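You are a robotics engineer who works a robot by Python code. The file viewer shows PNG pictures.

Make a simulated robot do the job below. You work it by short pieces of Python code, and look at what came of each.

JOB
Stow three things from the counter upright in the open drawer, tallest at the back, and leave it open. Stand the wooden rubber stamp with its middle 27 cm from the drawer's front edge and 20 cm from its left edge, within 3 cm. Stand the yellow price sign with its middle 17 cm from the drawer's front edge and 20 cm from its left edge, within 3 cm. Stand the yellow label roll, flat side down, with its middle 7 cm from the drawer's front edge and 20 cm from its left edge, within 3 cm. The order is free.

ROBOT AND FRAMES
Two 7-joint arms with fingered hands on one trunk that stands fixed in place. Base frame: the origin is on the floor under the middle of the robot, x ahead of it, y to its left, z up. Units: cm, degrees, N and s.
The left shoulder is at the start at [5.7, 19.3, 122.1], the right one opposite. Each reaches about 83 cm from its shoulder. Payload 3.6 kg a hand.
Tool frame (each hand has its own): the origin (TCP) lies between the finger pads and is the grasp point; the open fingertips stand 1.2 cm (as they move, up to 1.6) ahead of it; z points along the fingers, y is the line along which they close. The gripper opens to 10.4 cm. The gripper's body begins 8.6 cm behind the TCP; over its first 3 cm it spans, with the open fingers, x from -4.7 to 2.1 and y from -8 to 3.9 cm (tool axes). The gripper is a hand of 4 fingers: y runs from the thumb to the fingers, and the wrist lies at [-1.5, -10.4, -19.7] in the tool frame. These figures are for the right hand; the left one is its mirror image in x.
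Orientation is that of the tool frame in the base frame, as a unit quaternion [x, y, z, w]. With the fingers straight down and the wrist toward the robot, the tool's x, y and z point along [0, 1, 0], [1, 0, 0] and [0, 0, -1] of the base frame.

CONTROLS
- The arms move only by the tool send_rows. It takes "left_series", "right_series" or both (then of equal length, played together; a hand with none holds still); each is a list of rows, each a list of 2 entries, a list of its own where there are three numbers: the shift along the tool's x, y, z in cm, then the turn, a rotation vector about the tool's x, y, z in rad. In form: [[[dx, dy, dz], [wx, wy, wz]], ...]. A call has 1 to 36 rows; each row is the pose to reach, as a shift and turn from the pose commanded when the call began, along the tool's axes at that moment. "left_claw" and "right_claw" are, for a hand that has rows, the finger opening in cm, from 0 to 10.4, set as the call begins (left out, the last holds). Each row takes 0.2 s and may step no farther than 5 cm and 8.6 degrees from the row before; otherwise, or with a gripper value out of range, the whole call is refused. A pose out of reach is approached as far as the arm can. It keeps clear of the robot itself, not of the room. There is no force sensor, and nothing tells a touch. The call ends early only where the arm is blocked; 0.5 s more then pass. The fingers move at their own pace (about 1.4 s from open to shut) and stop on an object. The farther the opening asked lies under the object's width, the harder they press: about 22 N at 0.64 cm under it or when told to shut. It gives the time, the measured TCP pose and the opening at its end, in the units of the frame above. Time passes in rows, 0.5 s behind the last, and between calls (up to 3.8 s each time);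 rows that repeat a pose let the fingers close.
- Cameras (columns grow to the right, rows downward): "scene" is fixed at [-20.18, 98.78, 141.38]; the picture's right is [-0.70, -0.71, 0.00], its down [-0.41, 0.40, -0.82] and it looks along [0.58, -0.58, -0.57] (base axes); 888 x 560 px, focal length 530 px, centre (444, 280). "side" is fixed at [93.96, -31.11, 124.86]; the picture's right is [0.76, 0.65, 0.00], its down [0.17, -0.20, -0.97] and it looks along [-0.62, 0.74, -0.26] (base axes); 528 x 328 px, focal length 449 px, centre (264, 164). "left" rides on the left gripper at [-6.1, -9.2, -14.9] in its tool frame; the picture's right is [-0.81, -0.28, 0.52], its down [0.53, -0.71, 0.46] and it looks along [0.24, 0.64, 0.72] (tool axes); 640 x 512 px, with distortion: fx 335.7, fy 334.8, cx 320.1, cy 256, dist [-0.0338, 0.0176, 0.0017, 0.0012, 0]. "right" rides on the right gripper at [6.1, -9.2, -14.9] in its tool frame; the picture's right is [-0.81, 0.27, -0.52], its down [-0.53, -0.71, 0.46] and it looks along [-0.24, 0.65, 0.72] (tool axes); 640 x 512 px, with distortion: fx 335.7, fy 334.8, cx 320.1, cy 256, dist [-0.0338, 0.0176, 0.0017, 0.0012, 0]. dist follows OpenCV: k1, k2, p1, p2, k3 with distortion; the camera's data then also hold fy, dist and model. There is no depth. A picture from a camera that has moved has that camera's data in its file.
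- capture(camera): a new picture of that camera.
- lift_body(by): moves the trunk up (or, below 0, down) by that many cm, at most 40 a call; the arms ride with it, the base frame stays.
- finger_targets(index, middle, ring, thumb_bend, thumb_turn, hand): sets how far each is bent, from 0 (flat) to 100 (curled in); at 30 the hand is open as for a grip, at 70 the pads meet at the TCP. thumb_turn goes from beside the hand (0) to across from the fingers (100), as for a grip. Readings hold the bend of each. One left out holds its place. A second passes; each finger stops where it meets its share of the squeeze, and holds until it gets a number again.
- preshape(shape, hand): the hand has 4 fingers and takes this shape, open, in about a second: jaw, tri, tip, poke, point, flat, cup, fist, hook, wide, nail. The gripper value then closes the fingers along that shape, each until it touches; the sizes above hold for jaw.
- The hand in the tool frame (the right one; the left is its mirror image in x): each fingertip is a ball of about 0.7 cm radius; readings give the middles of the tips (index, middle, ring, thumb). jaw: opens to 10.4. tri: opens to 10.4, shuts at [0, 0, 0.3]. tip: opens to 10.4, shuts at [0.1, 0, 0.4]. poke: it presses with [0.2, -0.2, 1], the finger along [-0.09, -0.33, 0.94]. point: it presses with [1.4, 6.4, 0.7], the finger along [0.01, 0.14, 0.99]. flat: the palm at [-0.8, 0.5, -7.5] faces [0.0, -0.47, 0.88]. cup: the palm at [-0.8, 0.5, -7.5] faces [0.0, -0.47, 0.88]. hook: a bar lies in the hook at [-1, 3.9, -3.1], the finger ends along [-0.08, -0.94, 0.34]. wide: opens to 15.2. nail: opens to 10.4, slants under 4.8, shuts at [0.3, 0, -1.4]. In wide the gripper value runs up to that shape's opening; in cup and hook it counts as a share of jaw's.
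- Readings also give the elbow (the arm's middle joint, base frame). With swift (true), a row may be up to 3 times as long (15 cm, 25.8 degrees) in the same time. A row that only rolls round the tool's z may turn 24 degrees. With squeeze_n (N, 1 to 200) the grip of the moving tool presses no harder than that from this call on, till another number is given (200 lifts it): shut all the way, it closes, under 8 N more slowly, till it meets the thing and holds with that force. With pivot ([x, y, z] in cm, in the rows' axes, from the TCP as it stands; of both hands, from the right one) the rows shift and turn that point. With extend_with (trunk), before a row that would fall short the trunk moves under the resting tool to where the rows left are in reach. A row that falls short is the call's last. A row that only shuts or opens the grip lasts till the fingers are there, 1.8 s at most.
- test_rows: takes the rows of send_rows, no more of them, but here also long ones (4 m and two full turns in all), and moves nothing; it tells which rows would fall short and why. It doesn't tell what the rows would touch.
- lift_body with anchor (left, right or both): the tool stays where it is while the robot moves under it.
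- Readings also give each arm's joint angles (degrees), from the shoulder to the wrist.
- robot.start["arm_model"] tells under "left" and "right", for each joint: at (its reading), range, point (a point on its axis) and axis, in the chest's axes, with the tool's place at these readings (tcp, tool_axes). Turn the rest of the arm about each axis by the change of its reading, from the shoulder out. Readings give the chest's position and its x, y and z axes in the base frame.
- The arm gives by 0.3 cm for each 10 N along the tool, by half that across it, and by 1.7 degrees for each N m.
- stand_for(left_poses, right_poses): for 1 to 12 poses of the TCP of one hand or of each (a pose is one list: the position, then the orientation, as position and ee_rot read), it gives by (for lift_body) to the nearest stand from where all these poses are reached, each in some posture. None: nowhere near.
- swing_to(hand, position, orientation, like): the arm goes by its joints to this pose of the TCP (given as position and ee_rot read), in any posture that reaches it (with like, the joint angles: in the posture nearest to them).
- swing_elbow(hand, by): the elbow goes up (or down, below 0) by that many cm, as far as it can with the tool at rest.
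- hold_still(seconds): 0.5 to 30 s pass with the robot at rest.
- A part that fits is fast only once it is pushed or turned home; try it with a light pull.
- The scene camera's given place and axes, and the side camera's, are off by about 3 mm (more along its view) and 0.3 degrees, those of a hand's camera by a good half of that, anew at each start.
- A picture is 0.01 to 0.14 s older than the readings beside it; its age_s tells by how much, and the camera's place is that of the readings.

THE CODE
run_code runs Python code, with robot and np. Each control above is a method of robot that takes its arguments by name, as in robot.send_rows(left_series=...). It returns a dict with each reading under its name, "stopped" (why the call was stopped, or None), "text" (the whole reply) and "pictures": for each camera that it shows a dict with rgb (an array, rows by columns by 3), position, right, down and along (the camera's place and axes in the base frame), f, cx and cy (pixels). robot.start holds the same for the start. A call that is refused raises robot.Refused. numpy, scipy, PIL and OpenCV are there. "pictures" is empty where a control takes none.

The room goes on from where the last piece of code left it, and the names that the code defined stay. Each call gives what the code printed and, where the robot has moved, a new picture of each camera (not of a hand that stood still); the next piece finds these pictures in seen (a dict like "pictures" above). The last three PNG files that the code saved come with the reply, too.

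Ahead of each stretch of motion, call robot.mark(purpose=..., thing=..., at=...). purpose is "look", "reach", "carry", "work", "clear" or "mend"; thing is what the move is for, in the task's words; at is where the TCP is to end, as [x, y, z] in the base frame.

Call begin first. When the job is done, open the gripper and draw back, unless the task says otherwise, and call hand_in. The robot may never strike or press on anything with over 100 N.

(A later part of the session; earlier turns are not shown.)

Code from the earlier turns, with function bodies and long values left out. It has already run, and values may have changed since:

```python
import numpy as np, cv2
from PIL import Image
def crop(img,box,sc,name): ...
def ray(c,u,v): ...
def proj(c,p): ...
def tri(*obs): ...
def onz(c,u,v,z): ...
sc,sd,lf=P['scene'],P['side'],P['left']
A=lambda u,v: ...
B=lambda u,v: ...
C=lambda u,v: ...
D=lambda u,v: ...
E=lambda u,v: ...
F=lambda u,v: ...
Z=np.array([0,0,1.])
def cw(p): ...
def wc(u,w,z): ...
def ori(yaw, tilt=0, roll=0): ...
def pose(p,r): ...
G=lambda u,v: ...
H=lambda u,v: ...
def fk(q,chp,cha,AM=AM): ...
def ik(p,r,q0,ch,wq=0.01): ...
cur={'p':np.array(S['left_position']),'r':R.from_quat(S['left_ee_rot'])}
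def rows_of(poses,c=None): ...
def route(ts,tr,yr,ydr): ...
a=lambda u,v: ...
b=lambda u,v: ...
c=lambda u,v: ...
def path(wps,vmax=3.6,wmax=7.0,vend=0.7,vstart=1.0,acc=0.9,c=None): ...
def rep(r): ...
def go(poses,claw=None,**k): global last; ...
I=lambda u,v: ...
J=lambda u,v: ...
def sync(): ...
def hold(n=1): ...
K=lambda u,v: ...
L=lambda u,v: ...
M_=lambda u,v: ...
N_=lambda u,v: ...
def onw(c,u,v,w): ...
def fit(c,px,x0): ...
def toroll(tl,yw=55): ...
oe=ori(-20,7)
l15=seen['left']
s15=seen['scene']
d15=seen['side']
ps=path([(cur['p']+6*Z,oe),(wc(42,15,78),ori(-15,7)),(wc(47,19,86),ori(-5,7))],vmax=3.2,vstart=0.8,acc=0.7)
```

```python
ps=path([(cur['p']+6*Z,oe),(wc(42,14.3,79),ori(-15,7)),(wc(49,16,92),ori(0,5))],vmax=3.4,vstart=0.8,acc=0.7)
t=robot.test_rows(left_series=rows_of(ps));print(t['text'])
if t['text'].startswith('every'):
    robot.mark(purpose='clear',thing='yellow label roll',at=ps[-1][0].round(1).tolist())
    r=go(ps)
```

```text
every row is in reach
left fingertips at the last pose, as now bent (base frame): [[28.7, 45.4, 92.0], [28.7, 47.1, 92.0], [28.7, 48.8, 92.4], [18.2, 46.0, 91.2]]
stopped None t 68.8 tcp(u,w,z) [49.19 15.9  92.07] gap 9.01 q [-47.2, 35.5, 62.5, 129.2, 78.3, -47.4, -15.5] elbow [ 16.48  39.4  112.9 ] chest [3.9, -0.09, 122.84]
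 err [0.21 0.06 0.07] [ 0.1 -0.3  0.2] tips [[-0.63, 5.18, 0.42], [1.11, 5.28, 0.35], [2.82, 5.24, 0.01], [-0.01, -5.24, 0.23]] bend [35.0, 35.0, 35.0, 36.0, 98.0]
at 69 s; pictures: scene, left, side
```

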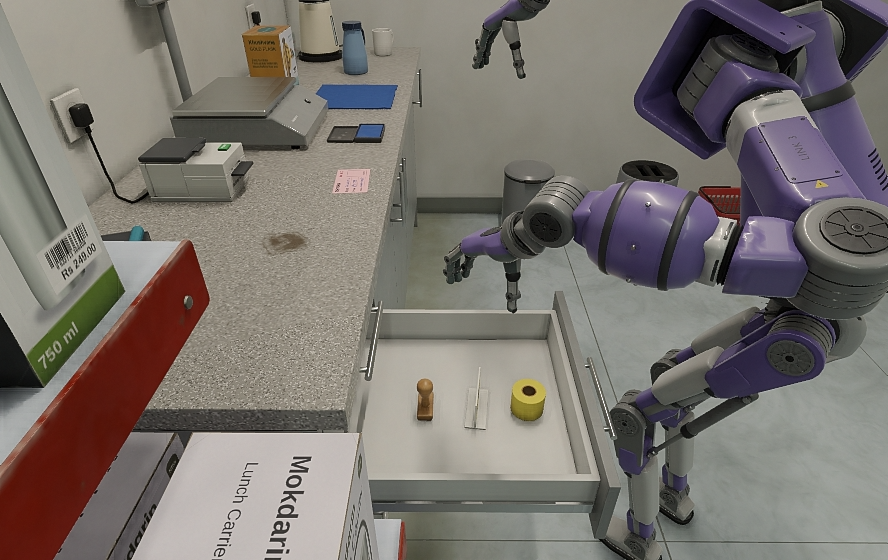

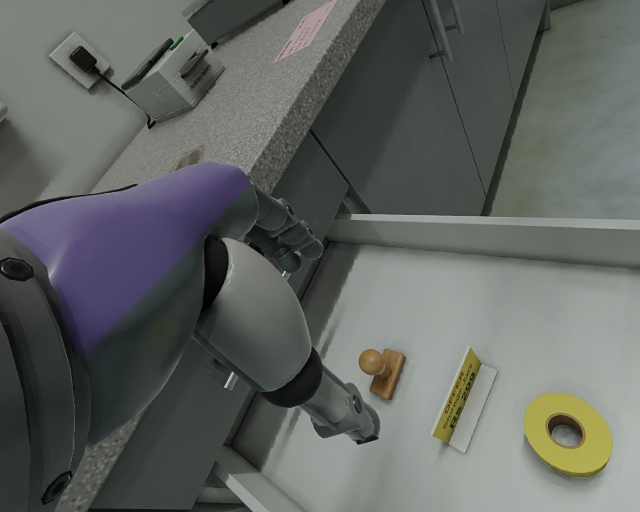

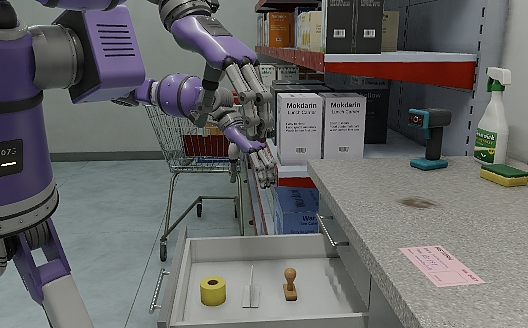

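```python
sF=seen['scene'];dF=seen['side']
crop(sF['rgb'],(400,340,620,500),5,'a.png')
crop(dF['rgb'],(170,230,320,328),7,'b.png')
Image.fromarray(np.vstack([cv2.absdiff(sF['rgb'],sc['rgb']),np.pad(cv2.absdiff(dF['rgb'],sd['rgb']),((0,0),(0,360),(0,0)))])).save('c.png')
```

```text
at 69 s; pictures: a.png, b.png, c.png
```

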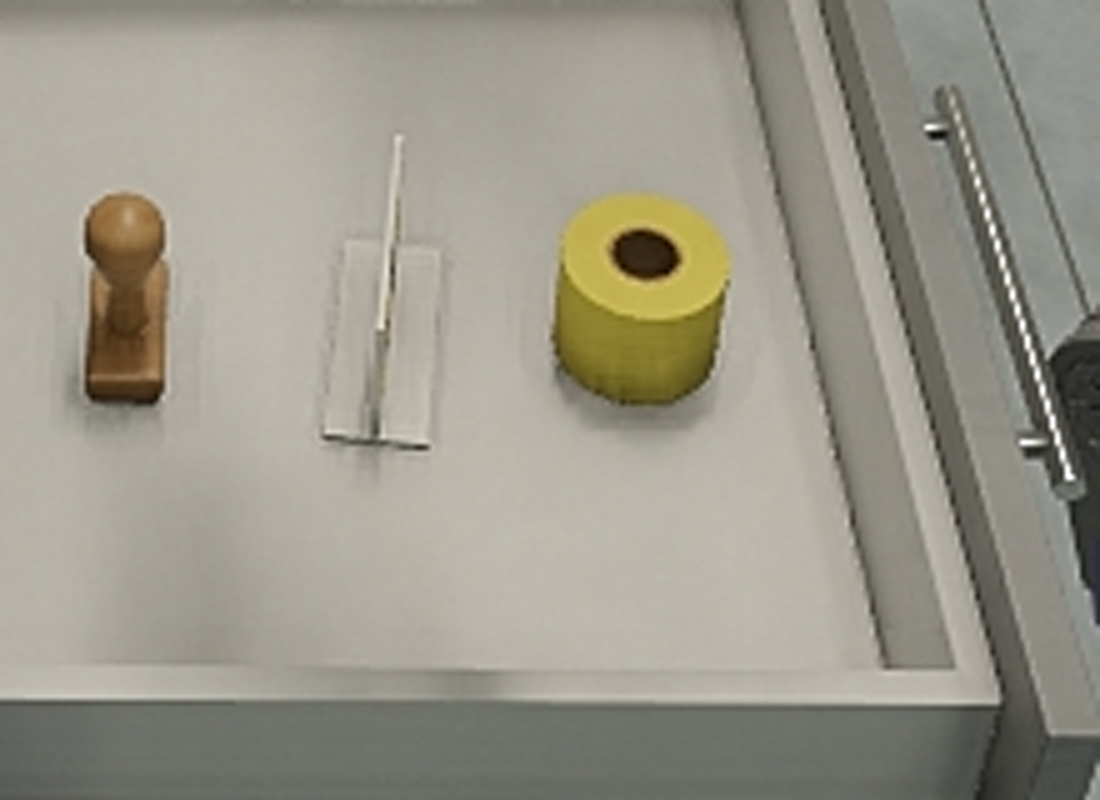

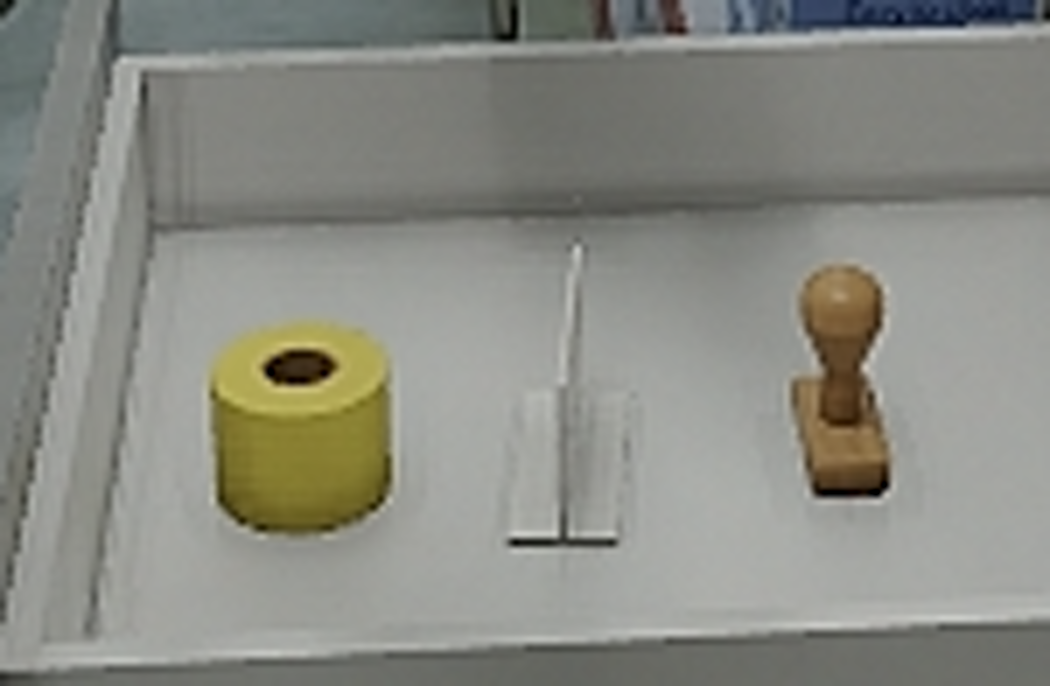

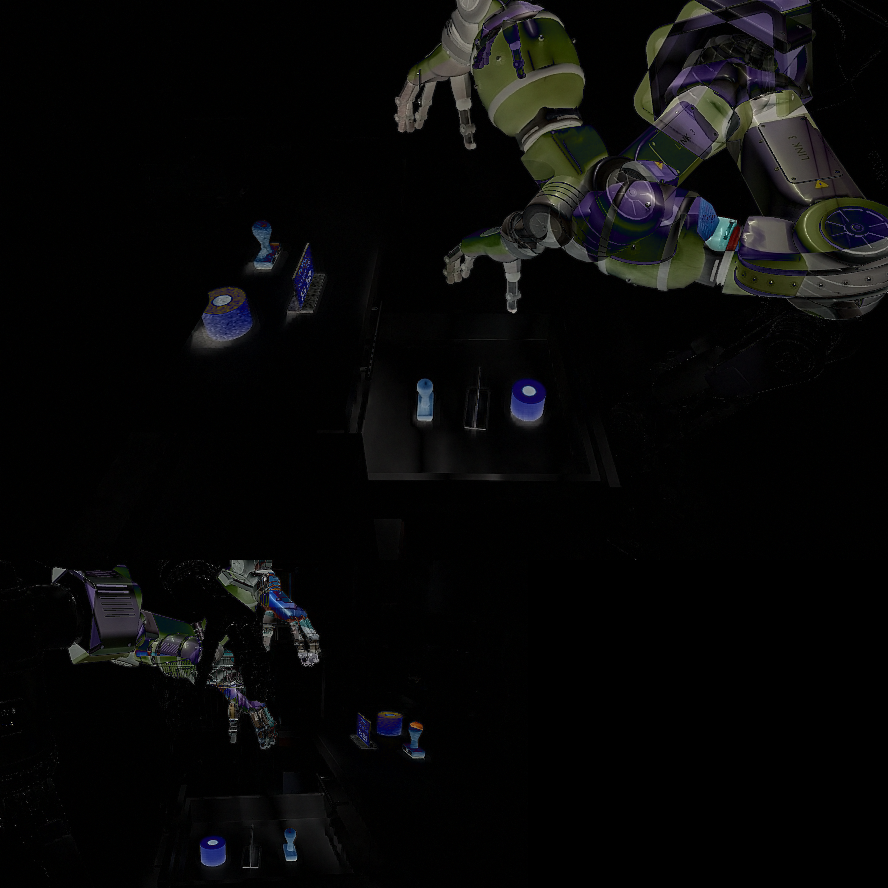

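```python
a=lambda u,v:(sF,400+u/5,340+v/5); b=lambda u,v:(dF,170+u/7,230+v/7)
c0=cw(tri(a(953,668),b(143,72))[0]);print(c0)
for n,p in dict(stamp=tri(a(125,233),b(842,306))[0],sign=(tri(a(381,328),b(577,243))[0]+tri(a(399,135),b(563,385))[0])/2,roll=tri(a(645,253),b(300,367))[0]).items():
    q=cw(p);print(n,'from front',round(q[0]-c0[0],1),'from left',round(c0[1]-q[1],1),'z',q[2])
```

```text
[33.1  33.26 69.29]
stamp from front 26.6 from left 19.6 z 67.99
sign from front 16.6 from left 19.6 z 68.29
roll from front 6.9 from left 19.9 z 66.68
at 69 s; pictures: none, as the robot has not moved
```

Request:
hand_in()

```text
Handed in.
```

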